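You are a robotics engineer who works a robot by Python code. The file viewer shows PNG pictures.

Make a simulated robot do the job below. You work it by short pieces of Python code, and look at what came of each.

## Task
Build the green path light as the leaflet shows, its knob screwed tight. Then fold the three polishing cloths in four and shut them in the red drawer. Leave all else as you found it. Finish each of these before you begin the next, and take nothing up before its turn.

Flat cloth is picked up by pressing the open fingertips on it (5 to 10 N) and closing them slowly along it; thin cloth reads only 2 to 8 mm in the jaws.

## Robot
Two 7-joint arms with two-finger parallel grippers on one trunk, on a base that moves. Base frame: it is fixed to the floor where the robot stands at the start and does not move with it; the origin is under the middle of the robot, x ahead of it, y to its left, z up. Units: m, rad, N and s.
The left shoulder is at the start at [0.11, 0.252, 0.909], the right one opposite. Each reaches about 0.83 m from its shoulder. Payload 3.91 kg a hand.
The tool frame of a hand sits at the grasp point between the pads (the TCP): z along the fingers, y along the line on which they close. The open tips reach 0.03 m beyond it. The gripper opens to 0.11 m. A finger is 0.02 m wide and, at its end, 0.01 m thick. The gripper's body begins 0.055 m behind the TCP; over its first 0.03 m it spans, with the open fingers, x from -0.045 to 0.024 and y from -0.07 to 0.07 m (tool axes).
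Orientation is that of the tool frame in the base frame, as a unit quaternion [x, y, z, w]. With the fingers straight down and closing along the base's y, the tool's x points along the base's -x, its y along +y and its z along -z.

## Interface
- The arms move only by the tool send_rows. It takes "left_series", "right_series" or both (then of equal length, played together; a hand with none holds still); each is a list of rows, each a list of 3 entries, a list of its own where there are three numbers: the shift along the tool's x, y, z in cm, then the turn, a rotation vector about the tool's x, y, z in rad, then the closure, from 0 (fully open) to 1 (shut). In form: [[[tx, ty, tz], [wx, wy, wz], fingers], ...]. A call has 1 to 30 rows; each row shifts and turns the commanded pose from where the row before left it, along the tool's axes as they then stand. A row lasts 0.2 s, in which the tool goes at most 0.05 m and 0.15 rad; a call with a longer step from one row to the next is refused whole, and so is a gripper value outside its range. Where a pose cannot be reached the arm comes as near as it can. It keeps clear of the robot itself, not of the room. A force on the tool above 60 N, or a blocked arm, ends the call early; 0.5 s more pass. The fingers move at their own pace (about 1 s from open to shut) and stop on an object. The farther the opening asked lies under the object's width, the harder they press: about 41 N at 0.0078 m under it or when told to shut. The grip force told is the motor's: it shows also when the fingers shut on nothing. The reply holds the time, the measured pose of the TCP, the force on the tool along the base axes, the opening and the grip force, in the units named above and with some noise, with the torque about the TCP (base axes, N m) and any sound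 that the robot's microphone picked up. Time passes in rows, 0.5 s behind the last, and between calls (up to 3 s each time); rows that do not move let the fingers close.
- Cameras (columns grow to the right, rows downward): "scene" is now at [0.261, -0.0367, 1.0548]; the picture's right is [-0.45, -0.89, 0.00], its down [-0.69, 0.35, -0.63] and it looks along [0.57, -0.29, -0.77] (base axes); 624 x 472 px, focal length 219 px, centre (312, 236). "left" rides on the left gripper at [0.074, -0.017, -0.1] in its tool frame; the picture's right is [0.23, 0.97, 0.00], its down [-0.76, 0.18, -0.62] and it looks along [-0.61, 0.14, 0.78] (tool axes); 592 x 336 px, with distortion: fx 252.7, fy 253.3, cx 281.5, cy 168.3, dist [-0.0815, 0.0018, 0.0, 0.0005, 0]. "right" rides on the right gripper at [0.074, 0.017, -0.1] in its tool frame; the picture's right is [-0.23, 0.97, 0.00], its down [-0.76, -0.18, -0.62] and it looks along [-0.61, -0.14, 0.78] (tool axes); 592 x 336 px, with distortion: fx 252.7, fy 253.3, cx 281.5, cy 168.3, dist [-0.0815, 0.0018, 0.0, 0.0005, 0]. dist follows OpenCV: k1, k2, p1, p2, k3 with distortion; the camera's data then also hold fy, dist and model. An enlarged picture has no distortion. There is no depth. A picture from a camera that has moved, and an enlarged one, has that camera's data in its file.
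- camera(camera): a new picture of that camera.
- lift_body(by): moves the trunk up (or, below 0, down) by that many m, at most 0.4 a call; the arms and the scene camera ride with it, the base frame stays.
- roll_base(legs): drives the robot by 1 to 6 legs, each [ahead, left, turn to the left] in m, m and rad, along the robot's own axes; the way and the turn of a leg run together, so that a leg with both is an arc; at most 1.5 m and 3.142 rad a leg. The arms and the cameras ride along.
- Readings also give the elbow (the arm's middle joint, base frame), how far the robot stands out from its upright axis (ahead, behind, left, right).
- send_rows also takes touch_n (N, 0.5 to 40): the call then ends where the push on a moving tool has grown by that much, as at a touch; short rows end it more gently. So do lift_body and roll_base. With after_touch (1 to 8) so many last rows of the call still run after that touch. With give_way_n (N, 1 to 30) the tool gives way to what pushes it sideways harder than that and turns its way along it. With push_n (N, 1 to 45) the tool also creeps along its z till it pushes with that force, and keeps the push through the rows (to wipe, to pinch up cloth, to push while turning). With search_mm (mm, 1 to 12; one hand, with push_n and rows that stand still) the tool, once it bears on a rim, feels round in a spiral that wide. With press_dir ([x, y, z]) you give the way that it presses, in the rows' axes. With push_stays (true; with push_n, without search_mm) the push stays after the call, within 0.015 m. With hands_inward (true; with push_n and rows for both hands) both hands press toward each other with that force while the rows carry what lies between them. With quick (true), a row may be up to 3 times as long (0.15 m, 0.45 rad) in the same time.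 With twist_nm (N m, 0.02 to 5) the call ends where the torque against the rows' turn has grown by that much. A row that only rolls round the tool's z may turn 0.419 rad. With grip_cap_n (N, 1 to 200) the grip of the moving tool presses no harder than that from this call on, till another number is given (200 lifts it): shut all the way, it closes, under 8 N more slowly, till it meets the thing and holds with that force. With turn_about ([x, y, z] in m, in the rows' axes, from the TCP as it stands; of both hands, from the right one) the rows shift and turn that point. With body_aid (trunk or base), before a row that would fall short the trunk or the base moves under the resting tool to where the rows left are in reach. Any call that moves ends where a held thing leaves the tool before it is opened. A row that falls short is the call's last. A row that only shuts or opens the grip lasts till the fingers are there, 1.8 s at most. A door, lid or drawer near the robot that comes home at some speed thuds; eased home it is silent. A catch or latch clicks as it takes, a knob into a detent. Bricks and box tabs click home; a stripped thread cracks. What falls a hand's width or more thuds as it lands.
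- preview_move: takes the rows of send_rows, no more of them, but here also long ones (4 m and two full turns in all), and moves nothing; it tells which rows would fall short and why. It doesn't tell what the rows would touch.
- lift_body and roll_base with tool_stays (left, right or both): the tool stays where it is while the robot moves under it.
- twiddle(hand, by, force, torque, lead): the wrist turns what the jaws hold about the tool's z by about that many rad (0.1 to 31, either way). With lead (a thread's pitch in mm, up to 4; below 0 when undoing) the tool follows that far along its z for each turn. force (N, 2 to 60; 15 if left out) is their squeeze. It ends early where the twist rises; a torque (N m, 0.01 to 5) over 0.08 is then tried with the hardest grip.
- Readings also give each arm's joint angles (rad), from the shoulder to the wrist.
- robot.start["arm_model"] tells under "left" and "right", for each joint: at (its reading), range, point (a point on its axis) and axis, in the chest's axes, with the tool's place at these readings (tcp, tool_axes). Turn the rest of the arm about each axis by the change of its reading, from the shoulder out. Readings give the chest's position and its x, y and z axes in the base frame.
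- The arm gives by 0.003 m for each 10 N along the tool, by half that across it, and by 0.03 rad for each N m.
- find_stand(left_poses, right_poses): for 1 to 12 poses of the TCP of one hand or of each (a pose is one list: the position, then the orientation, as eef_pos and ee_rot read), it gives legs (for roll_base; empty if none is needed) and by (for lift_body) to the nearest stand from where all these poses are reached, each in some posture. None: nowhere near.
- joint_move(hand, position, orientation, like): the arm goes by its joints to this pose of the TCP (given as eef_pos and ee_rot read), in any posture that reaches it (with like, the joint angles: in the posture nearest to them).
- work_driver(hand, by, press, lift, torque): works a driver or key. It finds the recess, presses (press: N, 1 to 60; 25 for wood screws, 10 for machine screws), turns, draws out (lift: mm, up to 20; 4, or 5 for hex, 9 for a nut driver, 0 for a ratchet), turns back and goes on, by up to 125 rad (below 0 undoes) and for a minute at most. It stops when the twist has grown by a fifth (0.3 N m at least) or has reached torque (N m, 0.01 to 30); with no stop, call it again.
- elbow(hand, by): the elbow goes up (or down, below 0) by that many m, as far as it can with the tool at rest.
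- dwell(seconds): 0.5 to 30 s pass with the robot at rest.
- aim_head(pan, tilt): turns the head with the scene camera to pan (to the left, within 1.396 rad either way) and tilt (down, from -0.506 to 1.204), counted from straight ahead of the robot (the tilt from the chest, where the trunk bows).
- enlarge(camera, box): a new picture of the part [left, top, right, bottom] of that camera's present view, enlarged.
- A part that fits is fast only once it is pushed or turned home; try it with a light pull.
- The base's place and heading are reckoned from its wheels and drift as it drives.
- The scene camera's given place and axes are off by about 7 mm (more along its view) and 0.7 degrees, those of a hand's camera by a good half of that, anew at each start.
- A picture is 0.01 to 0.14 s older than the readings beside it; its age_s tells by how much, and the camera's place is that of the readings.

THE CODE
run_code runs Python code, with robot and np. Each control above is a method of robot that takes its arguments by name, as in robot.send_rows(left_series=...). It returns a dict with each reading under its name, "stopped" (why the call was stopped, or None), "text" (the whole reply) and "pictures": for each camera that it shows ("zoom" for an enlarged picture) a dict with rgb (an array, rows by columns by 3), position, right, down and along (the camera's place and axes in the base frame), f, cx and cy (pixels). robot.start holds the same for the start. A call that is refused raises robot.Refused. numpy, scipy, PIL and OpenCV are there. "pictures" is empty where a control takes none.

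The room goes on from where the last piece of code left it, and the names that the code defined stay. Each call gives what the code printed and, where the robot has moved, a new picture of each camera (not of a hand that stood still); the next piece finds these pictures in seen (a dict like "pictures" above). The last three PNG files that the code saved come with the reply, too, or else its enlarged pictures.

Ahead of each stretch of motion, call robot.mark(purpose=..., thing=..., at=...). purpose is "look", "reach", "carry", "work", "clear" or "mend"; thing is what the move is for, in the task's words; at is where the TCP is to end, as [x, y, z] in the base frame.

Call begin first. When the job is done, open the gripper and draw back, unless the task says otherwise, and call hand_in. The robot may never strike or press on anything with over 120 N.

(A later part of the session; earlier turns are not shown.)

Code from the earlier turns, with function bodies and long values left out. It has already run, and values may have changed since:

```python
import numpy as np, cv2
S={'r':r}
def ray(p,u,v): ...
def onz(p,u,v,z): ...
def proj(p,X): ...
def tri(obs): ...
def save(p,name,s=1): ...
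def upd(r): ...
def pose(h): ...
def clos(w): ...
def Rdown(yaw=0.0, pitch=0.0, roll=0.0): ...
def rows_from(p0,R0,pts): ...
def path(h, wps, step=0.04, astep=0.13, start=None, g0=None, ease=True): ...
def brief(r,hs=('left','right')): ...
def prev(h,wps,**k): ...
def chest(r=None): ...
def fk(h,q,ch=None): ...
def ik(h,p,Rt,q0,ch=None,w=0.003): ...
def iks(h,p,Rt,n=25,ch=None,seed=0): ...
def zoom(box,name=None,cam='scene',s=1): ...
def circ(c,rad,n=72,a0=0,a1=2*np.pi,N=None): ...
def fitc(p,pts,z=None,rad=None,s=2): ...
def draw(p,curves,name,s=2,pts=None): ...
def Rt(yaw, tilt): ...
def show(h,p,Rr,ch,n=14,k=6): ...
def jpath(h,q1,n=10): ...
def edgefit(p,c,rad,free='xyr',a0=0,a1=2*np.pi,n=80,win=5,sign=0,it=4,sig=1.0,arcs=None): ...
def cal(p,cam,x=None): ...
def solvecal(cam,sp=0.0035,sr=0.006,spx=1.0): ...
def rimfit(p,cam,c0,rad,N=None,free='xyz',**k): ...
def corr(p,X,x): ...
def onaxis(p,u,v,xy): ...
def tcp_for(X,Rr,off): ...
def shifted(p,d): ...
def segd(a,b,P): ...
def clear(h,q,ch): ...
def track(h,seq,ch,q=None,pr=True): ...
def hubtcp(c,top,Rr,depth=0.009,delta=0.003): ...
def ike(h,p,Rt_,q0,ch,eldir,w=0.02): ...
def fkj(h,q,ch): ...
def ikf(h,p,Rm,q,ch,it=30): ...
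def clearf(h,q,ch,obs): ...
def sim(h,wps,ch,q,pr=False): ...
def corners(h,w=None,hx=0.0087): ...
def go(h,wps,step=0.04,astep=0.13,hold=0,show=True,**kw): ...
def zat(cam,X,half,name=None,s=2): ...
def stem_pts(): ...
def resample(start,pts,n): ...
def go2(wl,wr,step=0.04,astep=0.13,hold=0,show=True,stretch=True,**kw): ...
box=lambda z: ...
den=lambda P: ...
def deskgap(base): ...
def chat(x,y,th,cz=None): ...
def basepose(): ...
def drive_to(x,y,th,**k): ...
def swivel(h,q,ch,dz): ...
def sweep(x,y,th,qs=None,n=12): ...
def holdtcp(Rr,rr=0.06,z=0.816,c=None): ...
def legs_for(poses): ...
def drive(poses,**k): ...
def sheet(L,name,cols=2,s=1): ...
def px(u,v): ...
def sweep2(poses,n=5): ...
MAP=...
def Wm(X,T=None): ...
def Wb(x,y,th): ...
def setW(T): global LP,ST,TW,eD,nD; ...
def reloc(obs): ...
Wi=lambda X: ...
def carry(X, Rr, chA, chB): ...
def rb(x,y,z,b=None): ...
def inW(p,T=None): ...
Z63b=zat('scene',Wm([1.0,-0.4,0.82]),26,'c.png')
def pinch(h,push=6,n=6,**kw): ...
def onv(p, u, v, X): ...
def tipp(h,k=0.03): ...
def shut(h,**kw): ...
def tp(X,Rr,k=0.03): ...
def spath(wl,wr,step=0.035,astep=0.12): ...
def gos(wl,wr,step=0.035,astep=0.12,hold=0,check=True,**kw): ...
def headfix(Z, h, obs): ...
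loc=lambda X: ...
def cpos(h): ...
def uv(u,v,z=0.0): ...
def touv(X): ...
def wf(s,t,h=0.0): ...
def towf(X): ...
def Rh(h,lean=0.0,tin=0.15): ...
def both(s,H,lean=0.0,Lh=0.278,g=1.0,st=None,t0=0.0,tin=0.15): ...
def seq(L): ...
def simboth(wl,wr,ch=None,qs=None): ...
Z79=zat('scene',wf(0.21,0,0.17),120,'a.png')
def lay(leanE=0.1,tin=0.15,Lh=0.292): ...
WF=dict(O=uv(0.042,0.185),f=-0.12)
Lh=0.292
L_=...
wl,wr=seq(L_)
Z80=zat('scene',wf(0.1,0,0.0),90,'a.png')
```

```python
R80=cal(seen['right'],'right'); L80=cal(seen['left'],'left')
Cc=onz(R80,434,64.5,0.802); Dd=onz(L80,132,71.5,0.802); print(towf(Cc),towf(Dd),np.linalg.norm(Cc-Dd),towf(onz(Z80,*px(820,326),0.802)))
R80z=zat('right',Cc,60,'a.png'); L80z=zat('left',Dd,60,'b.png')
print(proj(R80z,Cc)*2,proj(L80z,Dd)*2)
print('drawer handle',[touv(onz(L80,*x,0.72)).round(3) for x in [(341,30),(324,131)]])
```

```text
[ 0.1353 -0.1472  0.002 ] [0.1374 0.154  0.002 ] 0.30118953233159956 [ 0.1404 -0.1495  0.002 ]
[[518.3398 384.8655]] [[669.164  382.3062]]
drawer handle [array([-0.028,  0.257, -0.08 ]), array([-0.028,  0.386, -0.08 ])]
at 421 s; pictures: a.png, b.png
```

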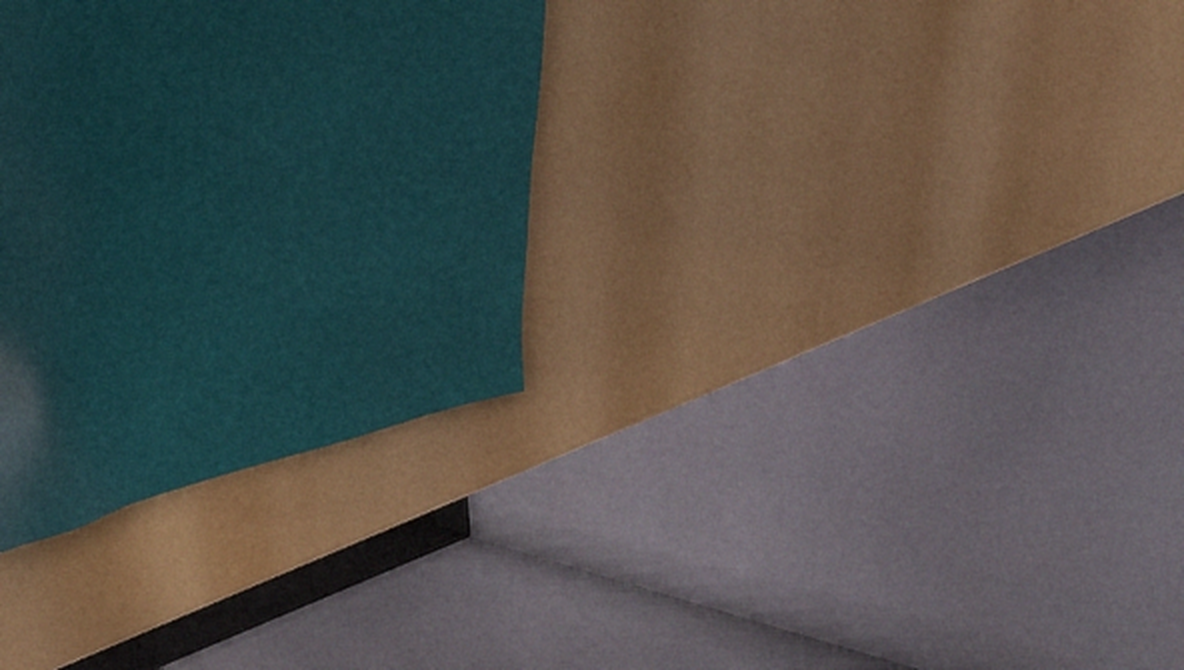

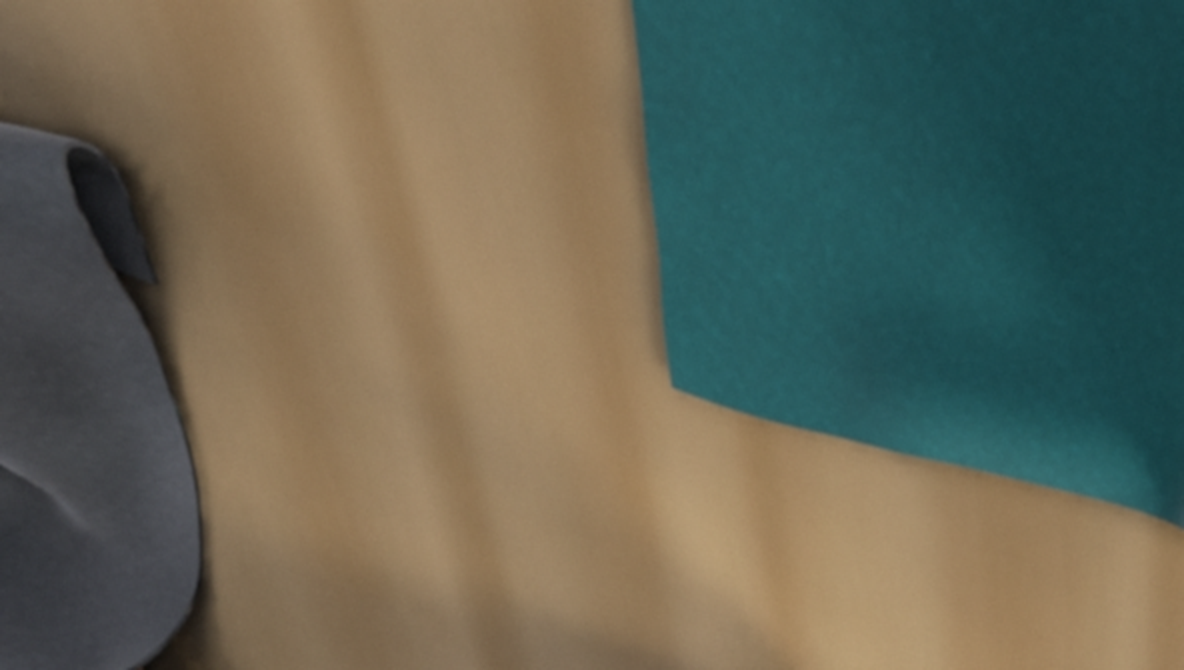

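```python
t0=0.0035; Lh=0.299
L_=[both(-0.02,0.118,0.15,0.297,t0=t0,tin=0.1),both(0.02,0.11,0.1,Lh,t0=t0,tin=0.07),both(0.058,0.09,0.08,Lh,t0=t0,tin=0.05),both(0.085,0.06,0.06,Lh,t0=t0,tin=0.05),both(0.10,0.028,0.05,Lh,t0=t0,tin=0.05)]
wl,wr=seq(L_)
q,o=sim('left',wl,chest(),S['r']['left_joint angles']); print(np.round(o,3))
robot.mark(purpose='work',thing='first fold of the teal polishing cloth',at=[float(x) for x in wr[-1][0]])
r=gos(wl,wr,step=0.02,hold=1)
Z81=zat('scene',wf(0.07,0,0.0),75,'a.png'); R81=zat('right',tipp('right'),80,'b.png'); L81=zat('left',tipp('left'),80,'c.png')
```

```text
[0.    0.353 0.476 0.07 ]
left p [ 0.5973 -0.3963  0.8586] z [ 0.052 -0.056 -0.997] y [-0.991  0.124 -0.058] F [0.1, 0.1, 0.1] T [-0.02, -0.04, -0.02] w 0.0018 gf 40.6 el [0.6301, -0.1401, 1.2298]
right p [ 0.5628 -0.6724  0.8591] z [ 0.062  0.036 -0.997] y [ 0.991 -0.118  0.057] F [-0.9, -0.4, 0.1] T [0.04, -0.18, 0.01] w 0.0018 gf 41.1 el [0.3079, -0.7791, 1.211]
  >> left joints allow a turn about the tool's z of: [3.142, -2.793]
  >> right joints allow a turn about the tool's z of: [3.84, -1.92]
  >> stops so far: 5
at 424 s; pictures: scene, right, left, a.png, b.png, c.png
```

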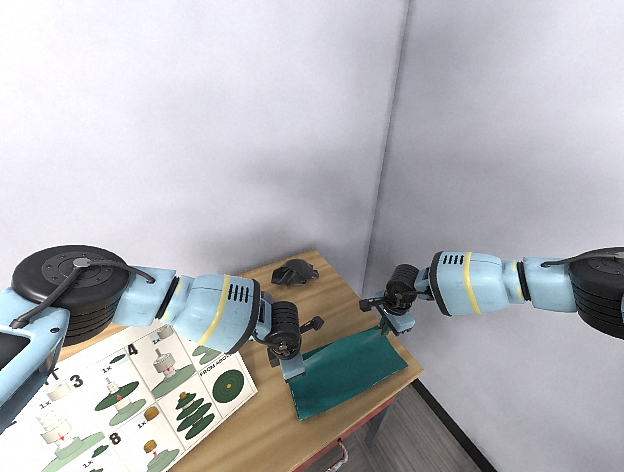

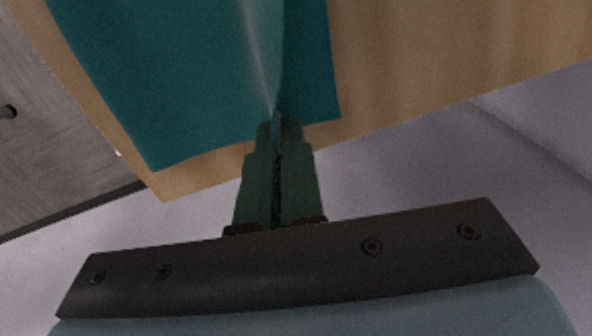

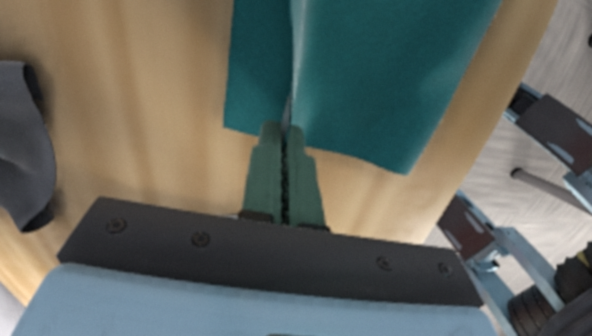

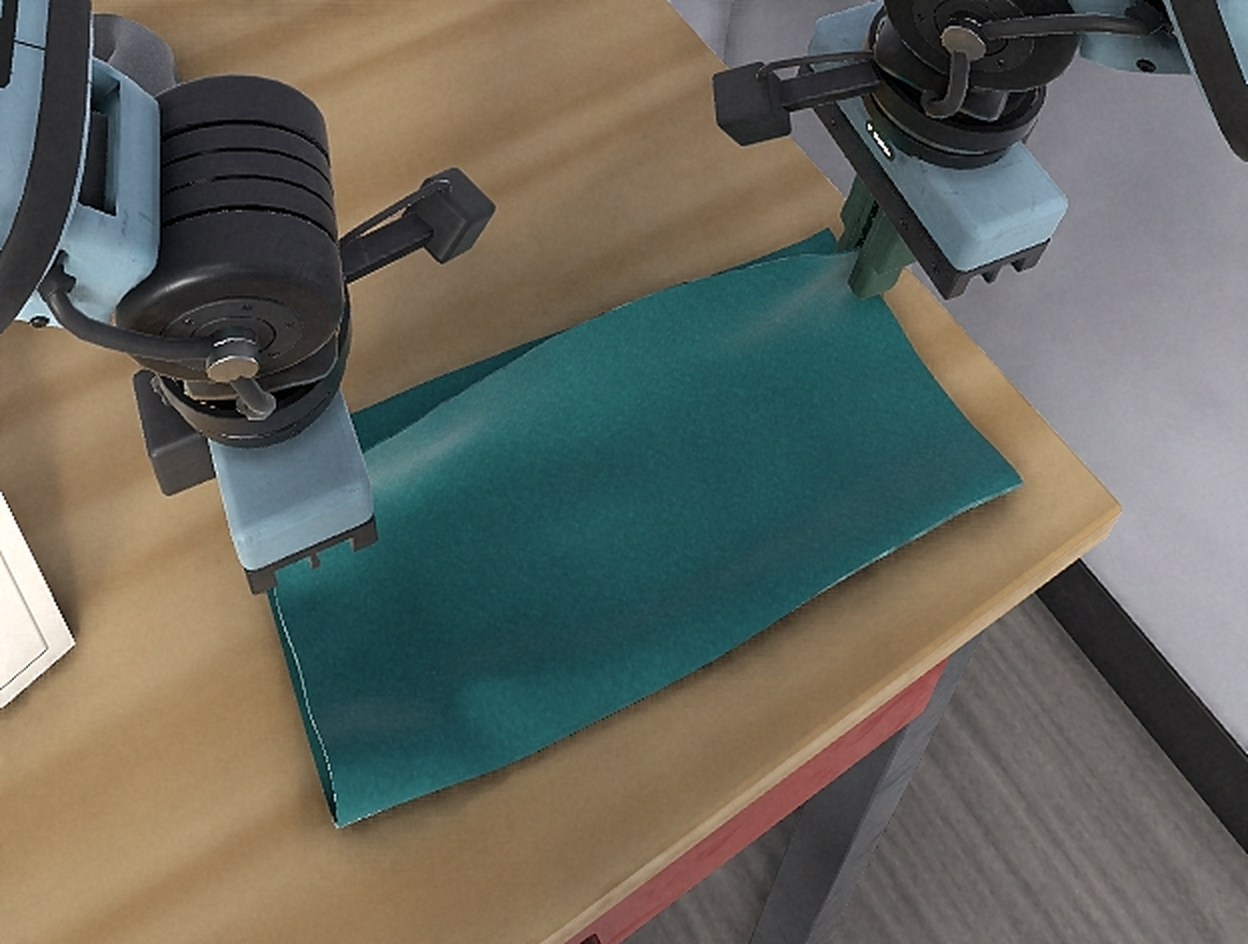

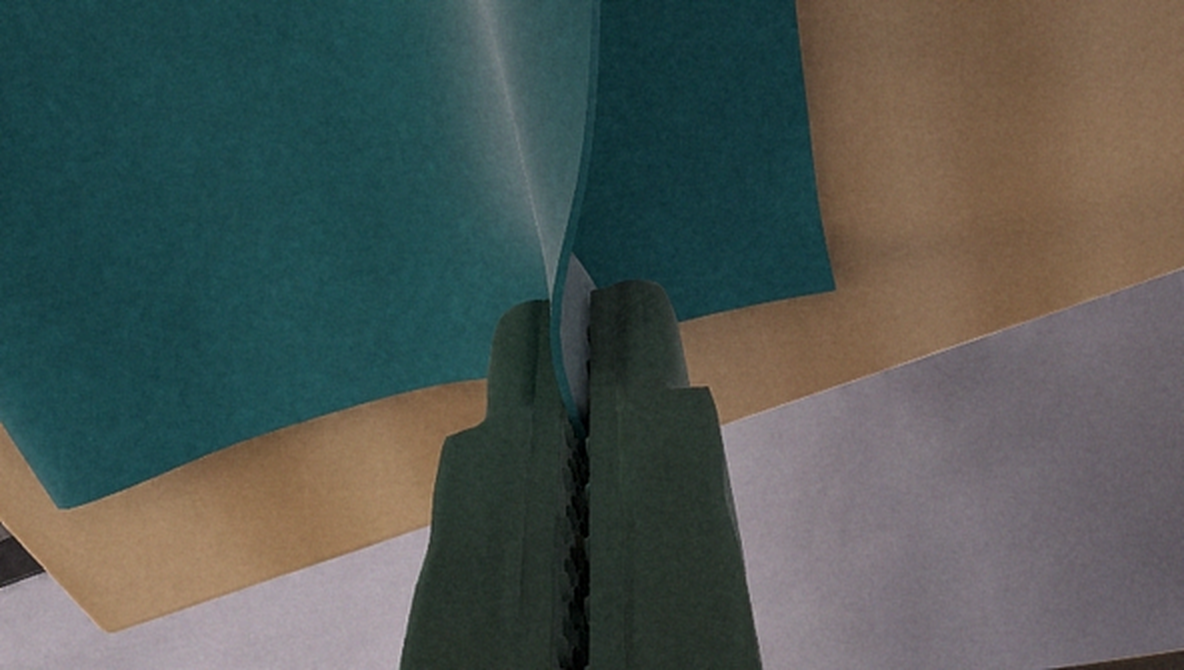

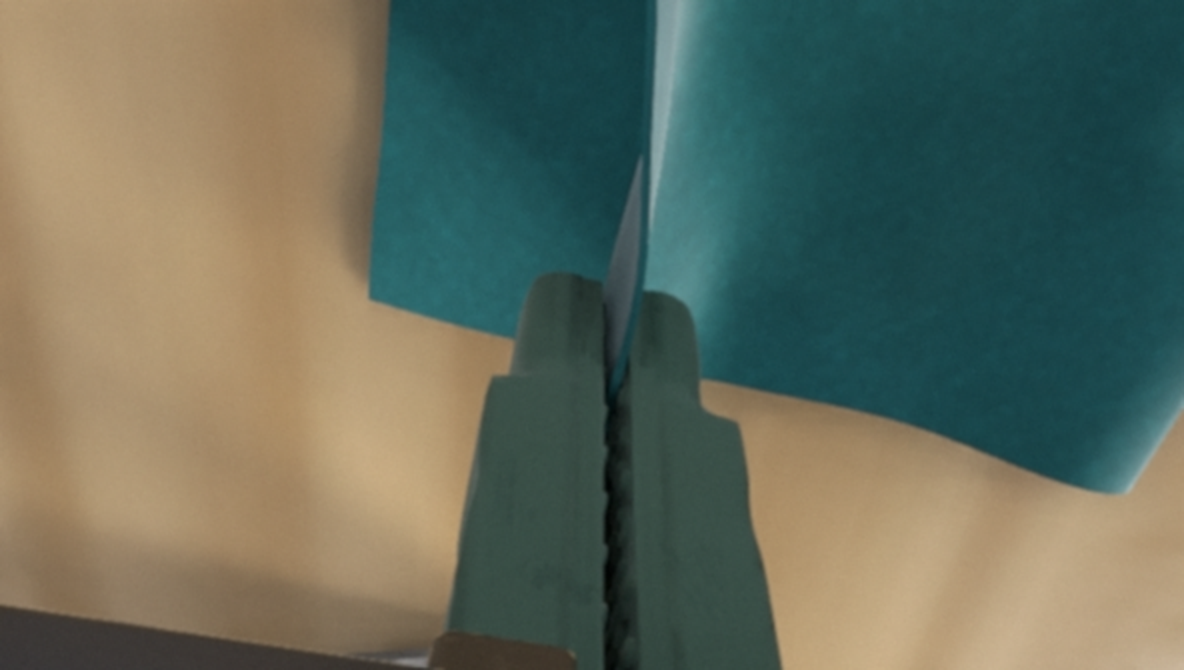

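```python
for n,p_,a,z in [('C',R81,(835,290),0.802),('crR',R81,(62,508),0.807),('D',L81,(370,298),0.802),('crL',L81,(1125,492),0.807),('FR',R81,(108,631),0.80)]:
    X=onz(p_,*px(*a),z); print(n,towf(X).round(4),touv(X).round(3))
for a in [(828,228),(1022,484),(337,828)]: print(towf(onz(Z81,*px(*a),0.805)).round(3))
```

```text
C [ 0.1388 -0.148   0.002 ] [0.159 0.019 0.002]
crR [-0.0016 -0.1536  0.007 ] [0.019 0.033 0.007]
D [0.1397 0.1566 0.002 ] [0.202 0.321 0.002]
crL [-0.0021  0.1586  0.007 ] [0.062 0.342 0.007]
FR [-0.014  -0.1883  0.    ] [0.002 0.    0.   ]
[ 0.139 -0.147  0.005]
[ 0.005 -0.155  0.005]
[-0.005  0.157  0.005]
at 424 s; pictures: none, as the robot has not moved
```

```python
t0=0.004
L_=[both(0.106,0.012,0.03,0.301,t0=t0,tin=0.05,st=0.01),both(0.114,0.012,0.03,0.301,g=clos(0.018),t0=t0,tin=0.05),both(0.123,0.012,0.03,0.301,g=clos(0.036),t0=t0,tin=0.05),both(0.125,0.013,0.03,0.301,g=clos(0.036),t0=t0,tin=0.05),both(0.135,0.025,0.05,0.301,g=clos(0.036),t0=t0,tin=0.05,st=0.01),both(0.135,0.07,0.12,0.305,g=clos(0.036),t0=t0,tin=0.05)]
wl,wr=seq(L_)
robot.mark(purpose='clear',thing='let go of the teal polishing cloth',at=[float(x) for x in wr[-1][0]])
r=gos(wl,wr,step=0.025)
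Z82=zat('scene',wf(0.07,0,0.0),75,'a.png'); R82=zat('right',wf(0.1,-0.14),80,'b.png'); L82=zat('left',wf(0.1,0.14),80,'c.png')
```

```text
left p [ 0.6301 -0.396   0.9002] z [ 0.105 -0.064 -0.992] y [-0.987  0.117 -0.112] F [0.2, 0.2, -0.4] T [-0.04, 0.02, -0.01] w 0.036 gf 0.0 el [0.6341, -0.1301, 1.2618]
right p [ 0.5956 -0.6791  0.8999] z [ 0.12   0.042 -0.992] y [ 0.986 -0.12   0.114] F [-0.4, -0.4, -0.2] T [0.06, -0.07, 0.01] w 0.0357 gf 0.1 el [0.3129, -0.7771, 1.2299]
  >> left joints allow a turn about the tool's z of: [3.142, -2.793]
  >> right joints allow a turn about the tool's z of: [4.014, -1.92]
  >> stops so far: 5
at 427 s; pictures: scene, right, left, a.png, b.png, c.png
```

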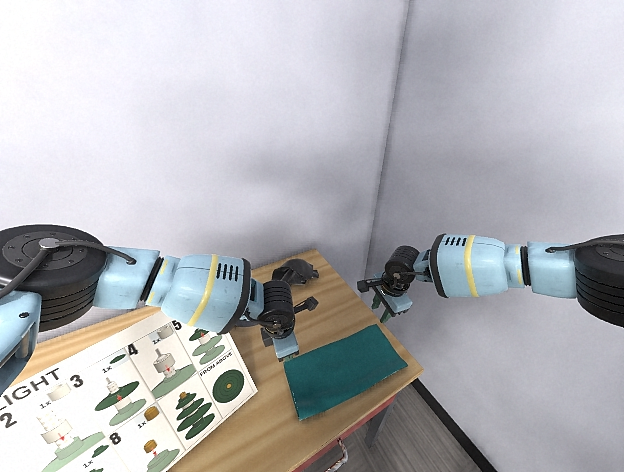

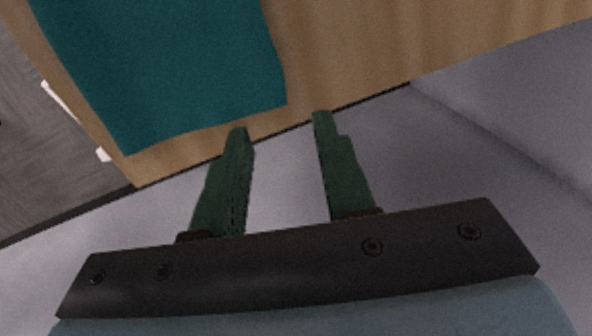

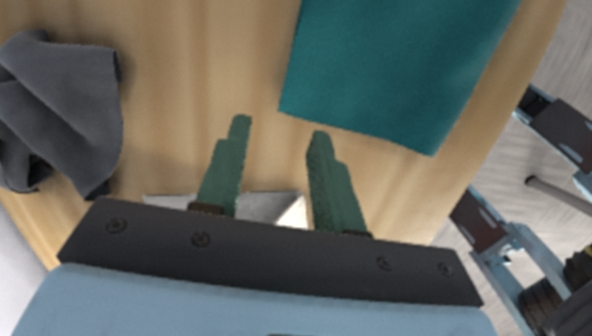

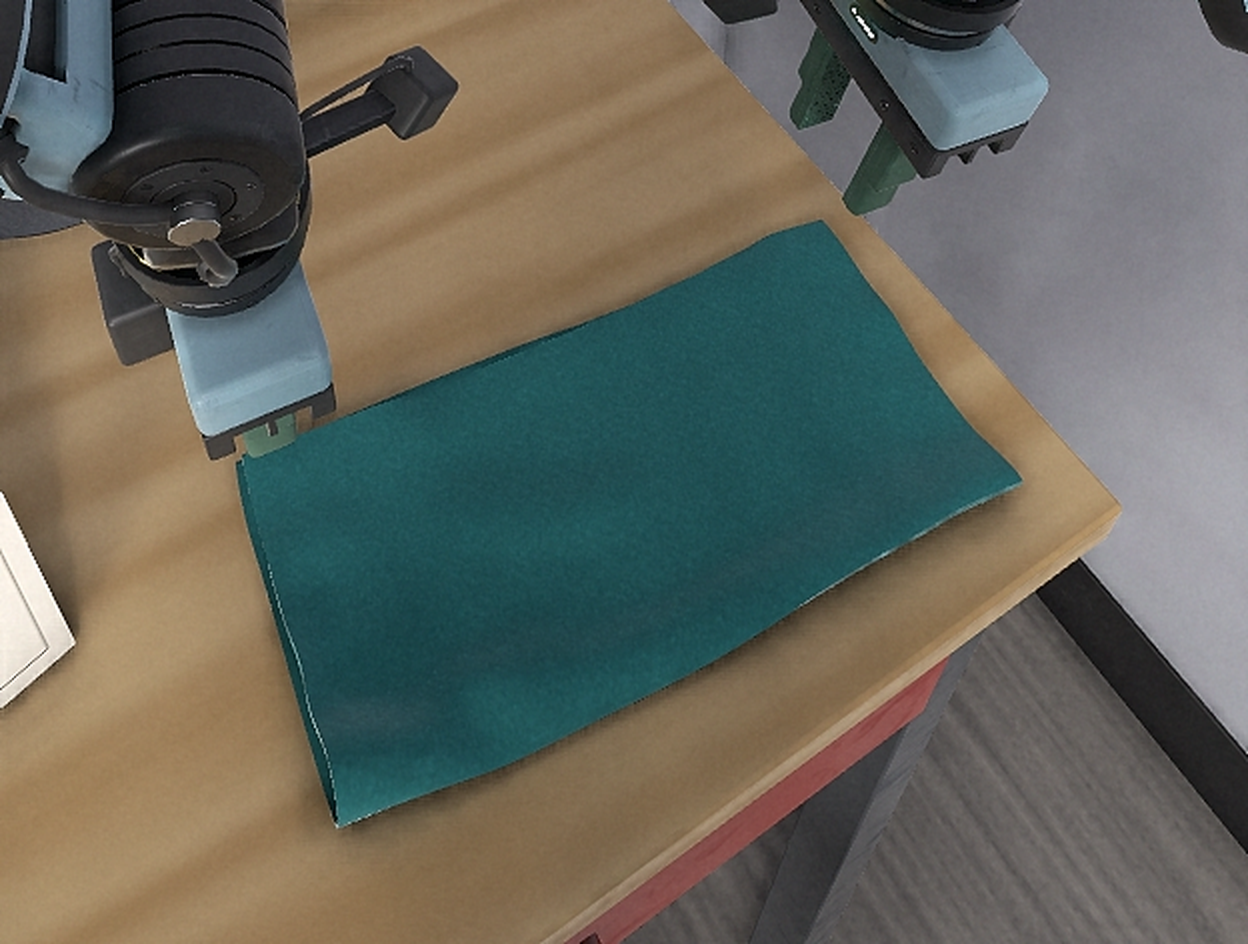

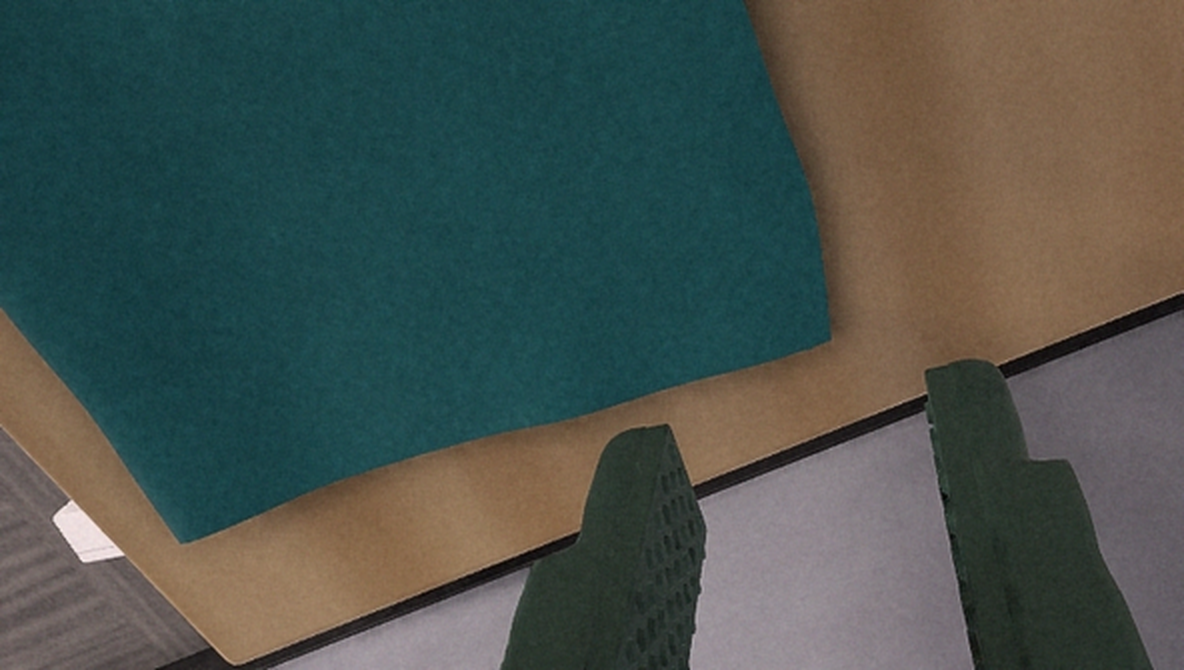

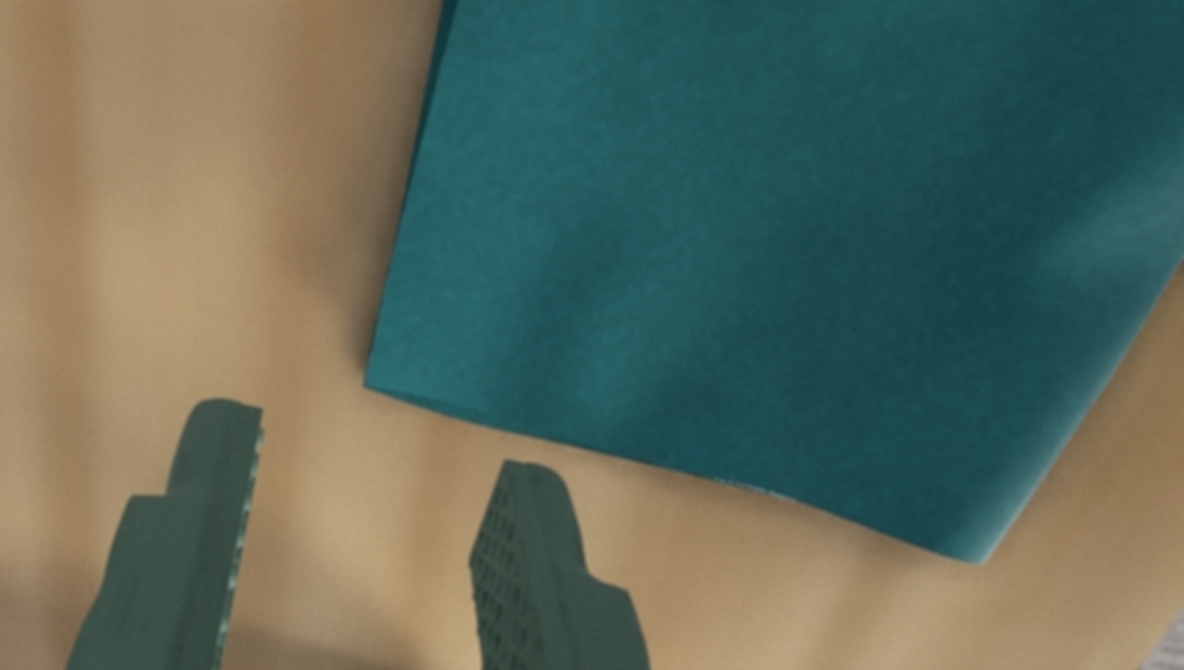

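```python
for a in [(830,340),(530,428),(340,483),(183,543)]: print(towf(onz(R82,*px(*a),0.805)).round(4))
RP=Rt(WF['f'],0.0); X=wf(0.068,-0.1195,0.004)
wr=[(tp(wf(0.09,-0.13,0.06),Rt(WF['f']+0.5,0.03)),Rt(WF['f']+0.5,0.03),clos(0.035)),(tp(X+[0,0,0.025],RP),RP,clos(0.035))]
wl=[([0.59,-0.36,1.05],Rt(-1.55,0.25),clos(0.036)),([0.57,-0.23,1.13],Rt(-1.35,0.5),clos(0.036))]
simboth(wl,wr)
robot.mark(purpose='reach',thing='end of the half-folded teal polishing cloth',at=[float(x) for x in tp(X,RP)])
r=gos(wl,wr,step=0.035,astep=0.14)
R83=zat('right',tipp('right'),100,'a.png'); Z83=zat('scene',wf(0.07,0,0.0),75,'b.png')
```

```text
[ 0.1436 -0.1464  0.005 ]
[ 0.0782 -0.1485  0.005 ]
[ 0.0354 -0.1497  0.005 ]
[-0.0029 -0.154   0.005 ]
left 0 [0.    0.413 0.453 0.073] [ 2.09  0.47 -2.02  2.02 -1.49  0.95  0.32] [ 0.63 -0.03  1.34]
left 1 [0.    0.022 0.323 0.089] [ 2.34  1.08 -2.04  2.49 -1.56  0.94  0.45] [0.56 0.16 1.34]
right 0 [0.    0.497 0.967 0.329] [ 1.72  0.69 -2.07  1.61 -1.62  1.03  0.17] [ 0.31 -0.78  1.23]
right 1 [0.    0.474 0.967 0.298] [ 1.66  0.67 -2.09  1.63 -1.68  1.01  0.74] [ 0.31 -0.78  1.22]
left p [ 0.5698 -0.2296  1.1297] z [ 0.101 -0.468 -0.878] y [-0.976 -0.218  0.003] F [-0.2, 0.2, 0.0] T [-0.02, -0.03, -0.01] w 0.036 gf 0.1 el [0.566, 0.1649, 1.338]
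right p [ 0.5343 -0.6524  0.8587] z [-0.002  0.002 -1.   ] y [-0.118 -0.993 -0.002] F [-0.3, -0.5, 0.0] T [0.06, -0.05, 0.0] w 0.0357 gf 0.1 el [0.3079, -0.7791, 1.2158]
  >> left joints allow a turn about the tool's z of: [3.316, -2.443]
  >> right joints allow a turn about the tool's z of: [2.269, -3.665]
  >> stops so far: 5
at 430 s; pictures: scene, right, left, a.png, b.png
```

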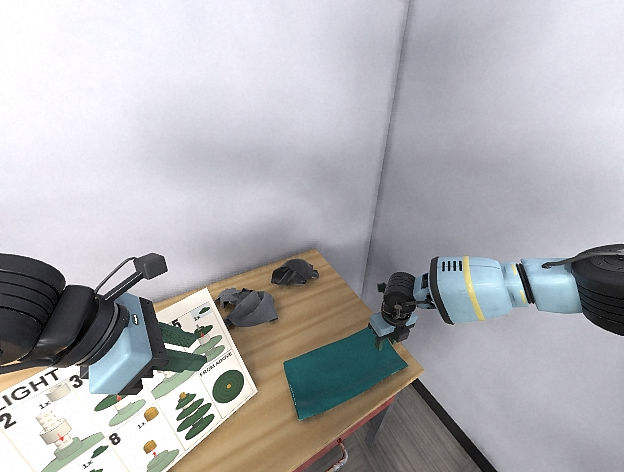

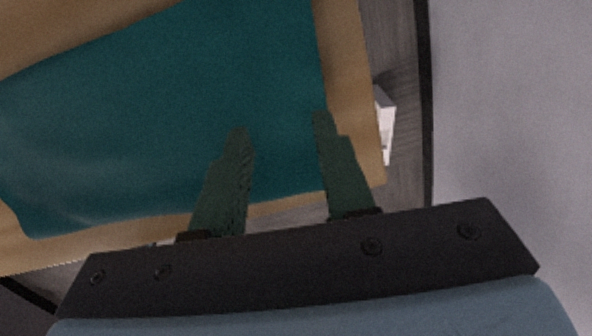

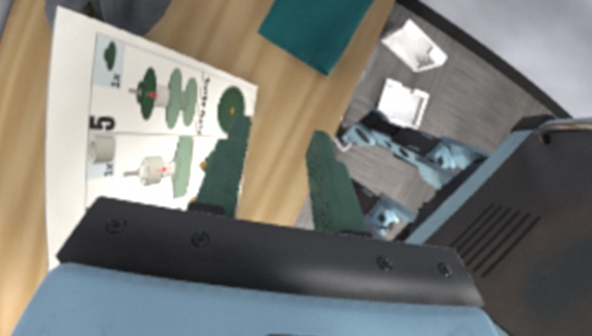

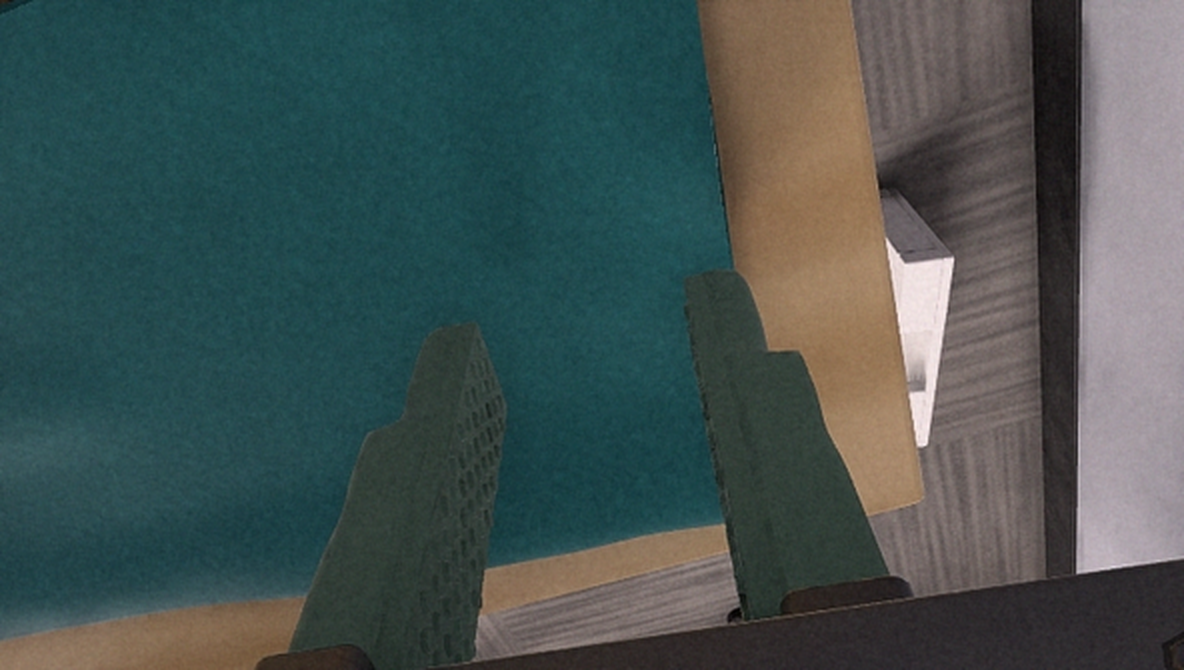

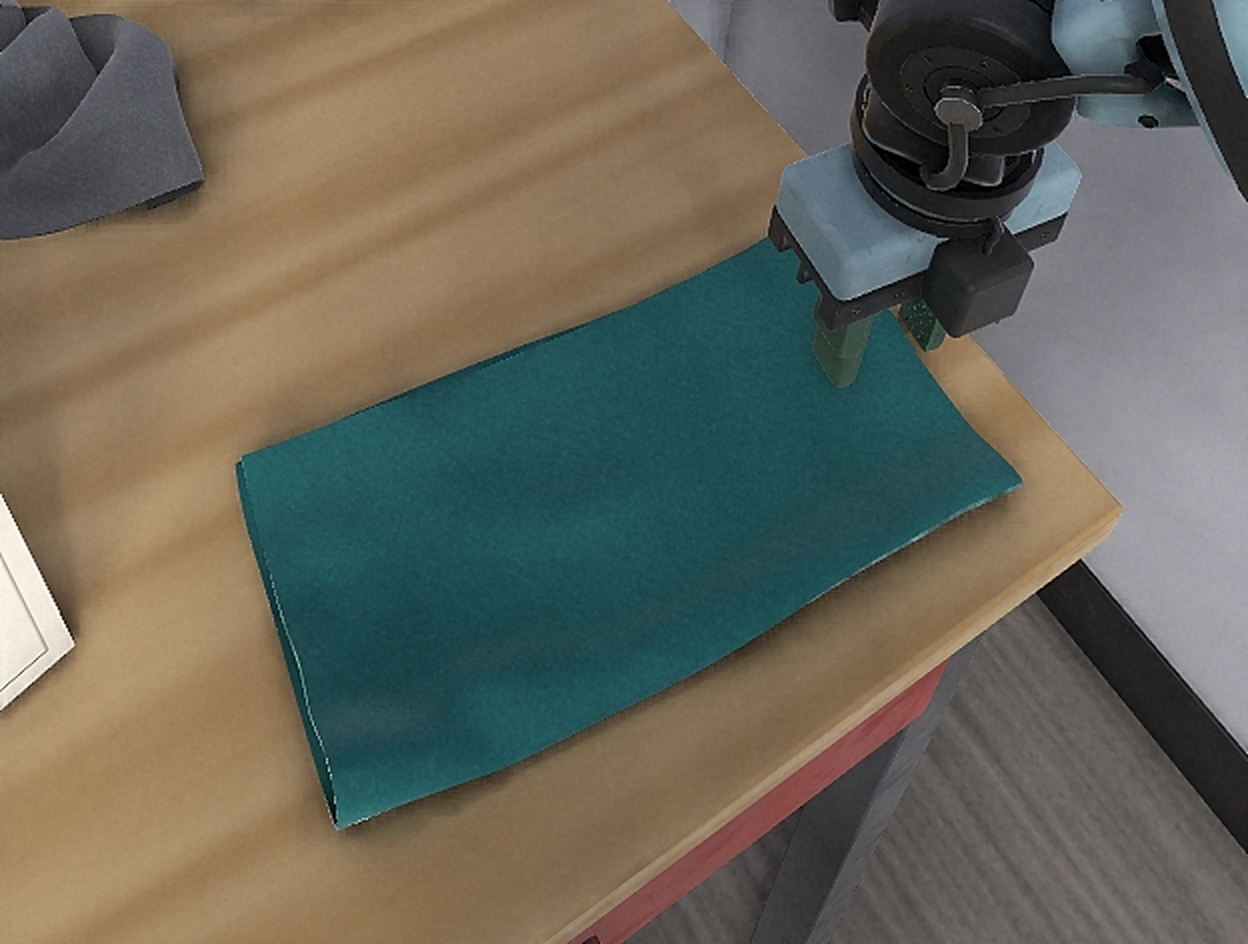

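```python
E=onz(R83,*px(729,245),0.804); print(towf(E))
te=towf(E)[1]; X=wf(0.068,te+0.011+0.0178,0.0)
r=go('right',[(tp(X+[0,0,0.012],RP),RP,None,0.02)],show=False)
r=go('right',[(tp(X+[0,0,-0.008],RP),RP,None,0.004)],touch_n=3)
robot.mark(purpose='work',thing='pinch up the end of the teal polishing cloth',at=[float(x) for x in pose('right')[0]])
r=pinch('right',7,4)
R84=zat('right',tipp('right'),70,'a.png'); Z84=zat('scene',wf(0.07,-0.08,0.0),45,'b.png')
```

```text
[ 0.0695 -0.1468  0.004 ]
STOPPED: stopped in row 5 (right hand): the force on the tool changed by as much as was asked; the commanded pose now lies on the row's line, as far along as the tool got
right p [ 0.5357 -0.6522  0.8319] z [ 0.002  0.002 -1.   ] y [-0.116 -0.993 -0.002] F [-0.3, -0.4, 1.2] T [0.03, -0.04, 0.01] w 0.0357 gf 0.1 el [0.3139, -0.7732, 1.1989]
  >> right joints allow a turn about the tool's z of: [2.269, -3.665]
  >> stops so far: 5
  >> stopped in row 5 (right hand): the force on the tool changed by as much as was asked; the commanded pose now lies on the row's line, as far along as the tool got
right p [ 0.5358 -0.6521  0.8311] z [ 0.006 -0.    -1.   ] y [-0.118 -0.993 -0.   ] F [-0.3, -1.6, 6.8] T [-0.04, -0.05, 0.02] w 0.0024 gf 29.1 el [0.3139, -0.7732, 1.1989]
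  >> right joints allow a turn about the tool's z of: [2.269, -3.665]
  >> stops so far: 5
at 436 s; pictures: scene, right, a.png, b.png
```

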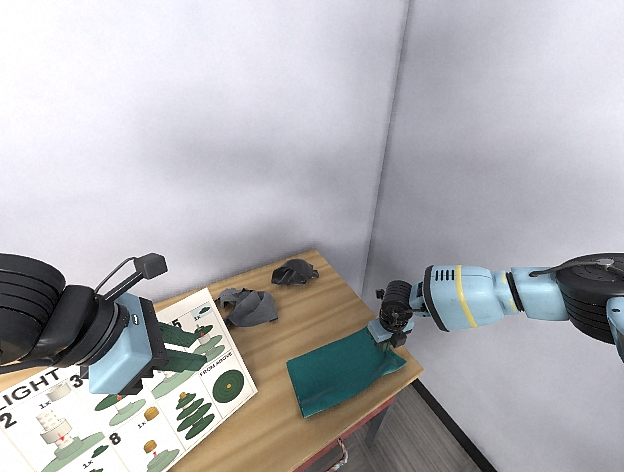

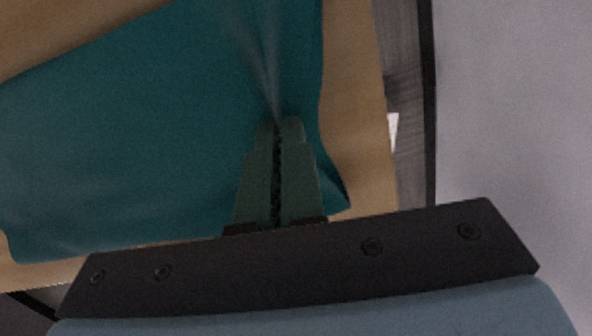

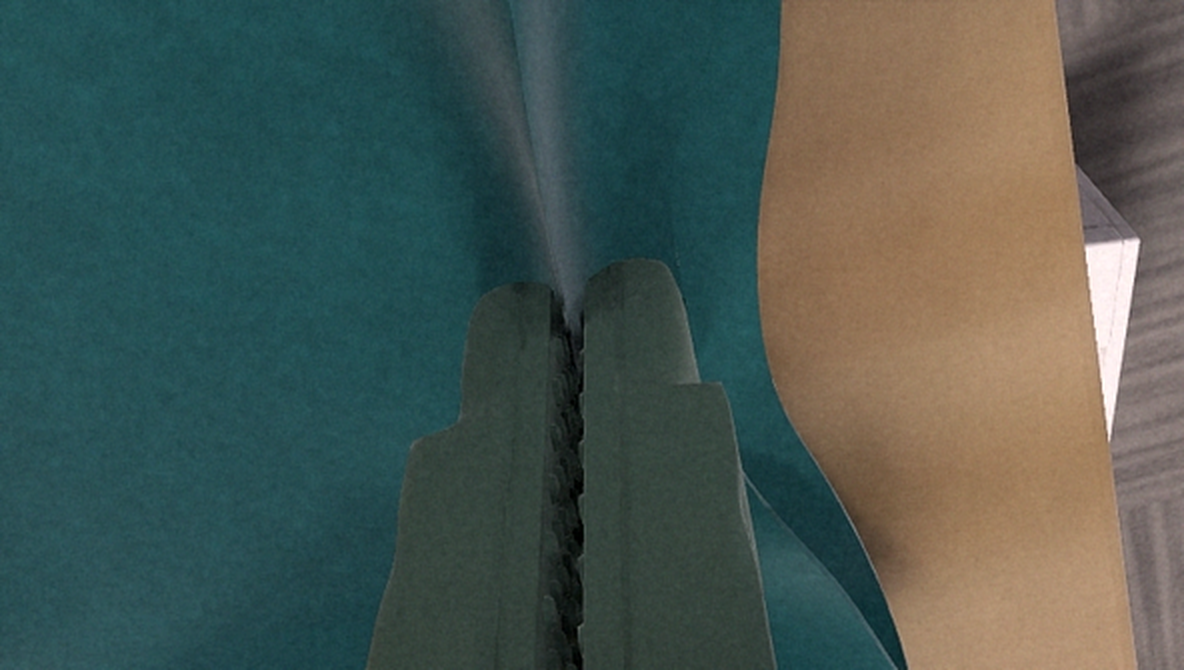

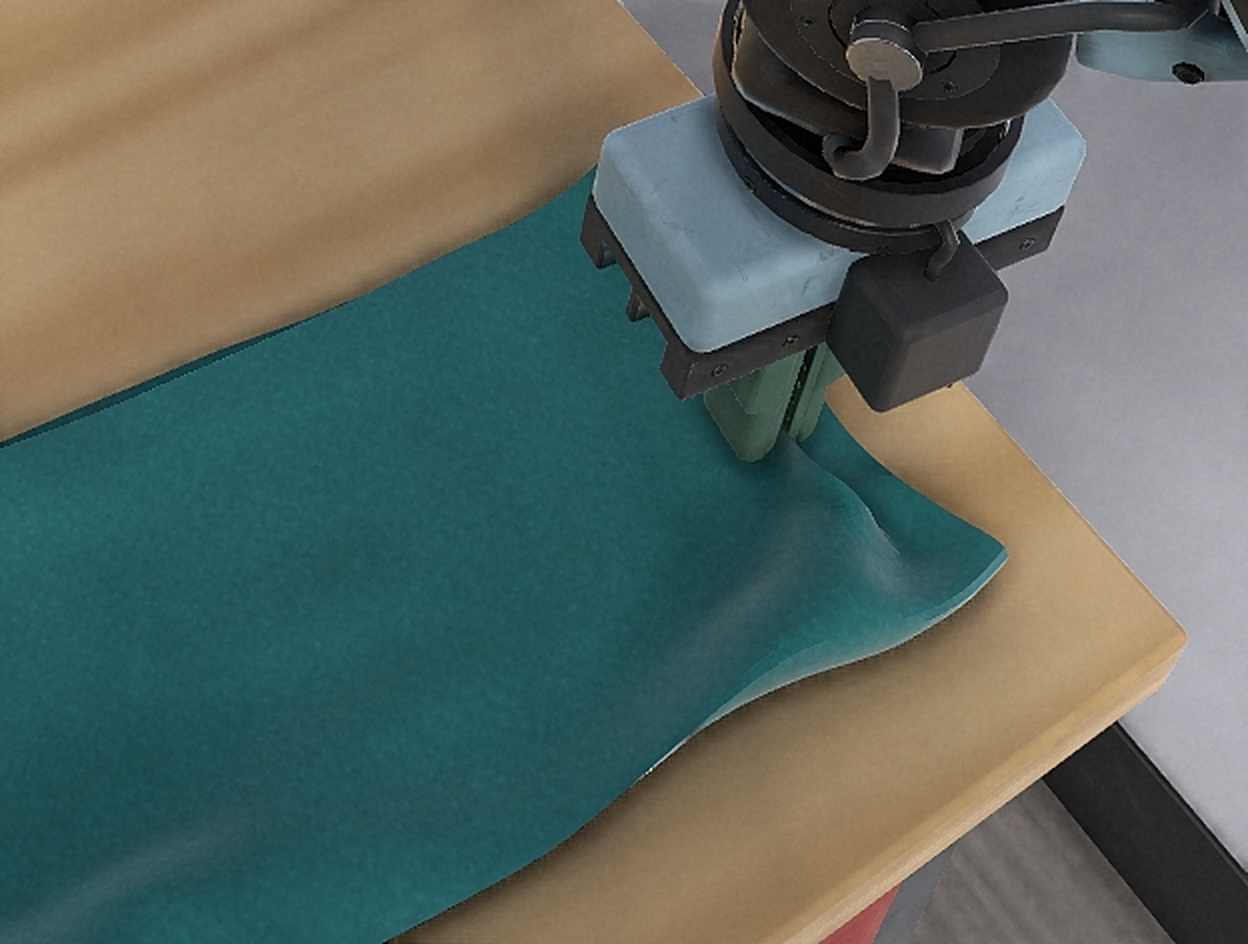

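```python
p,Rr=pose('right')
robot.mark(purpose='work',thing='second fold of the teal polishing cloth',at=[float(x) for x in tp(wf(0.068,0.11,0.015),RP)])
r=go('right',[(p+wf(0,0.004,0.035)-wf(0,0,0),Rr,1.0,0.012)],hold=1)
R85=zat('right',tipp('right'),80,'a.png'); Z85=zat('scene',wf(0.07,-0.08,0.0),45,'b.png')
```

```text
right p [ 0.5359 -0.6479  0.8636] z [ 0.004  0.002 -1.   ] y [-0.118 -0.993 -0.002] F [-0.4, -0.1, 0.0] T [0.02, -0.06, 0.01] w 0.0024 gf 28.7 el [0.3077, -0.78, 1.216]
  >> right joints allow a turn about the tool's z of: [2.269, -3.665]
  >> stops so far: 5
at 437 s; pictures: scene, right, a.png, b.png
```

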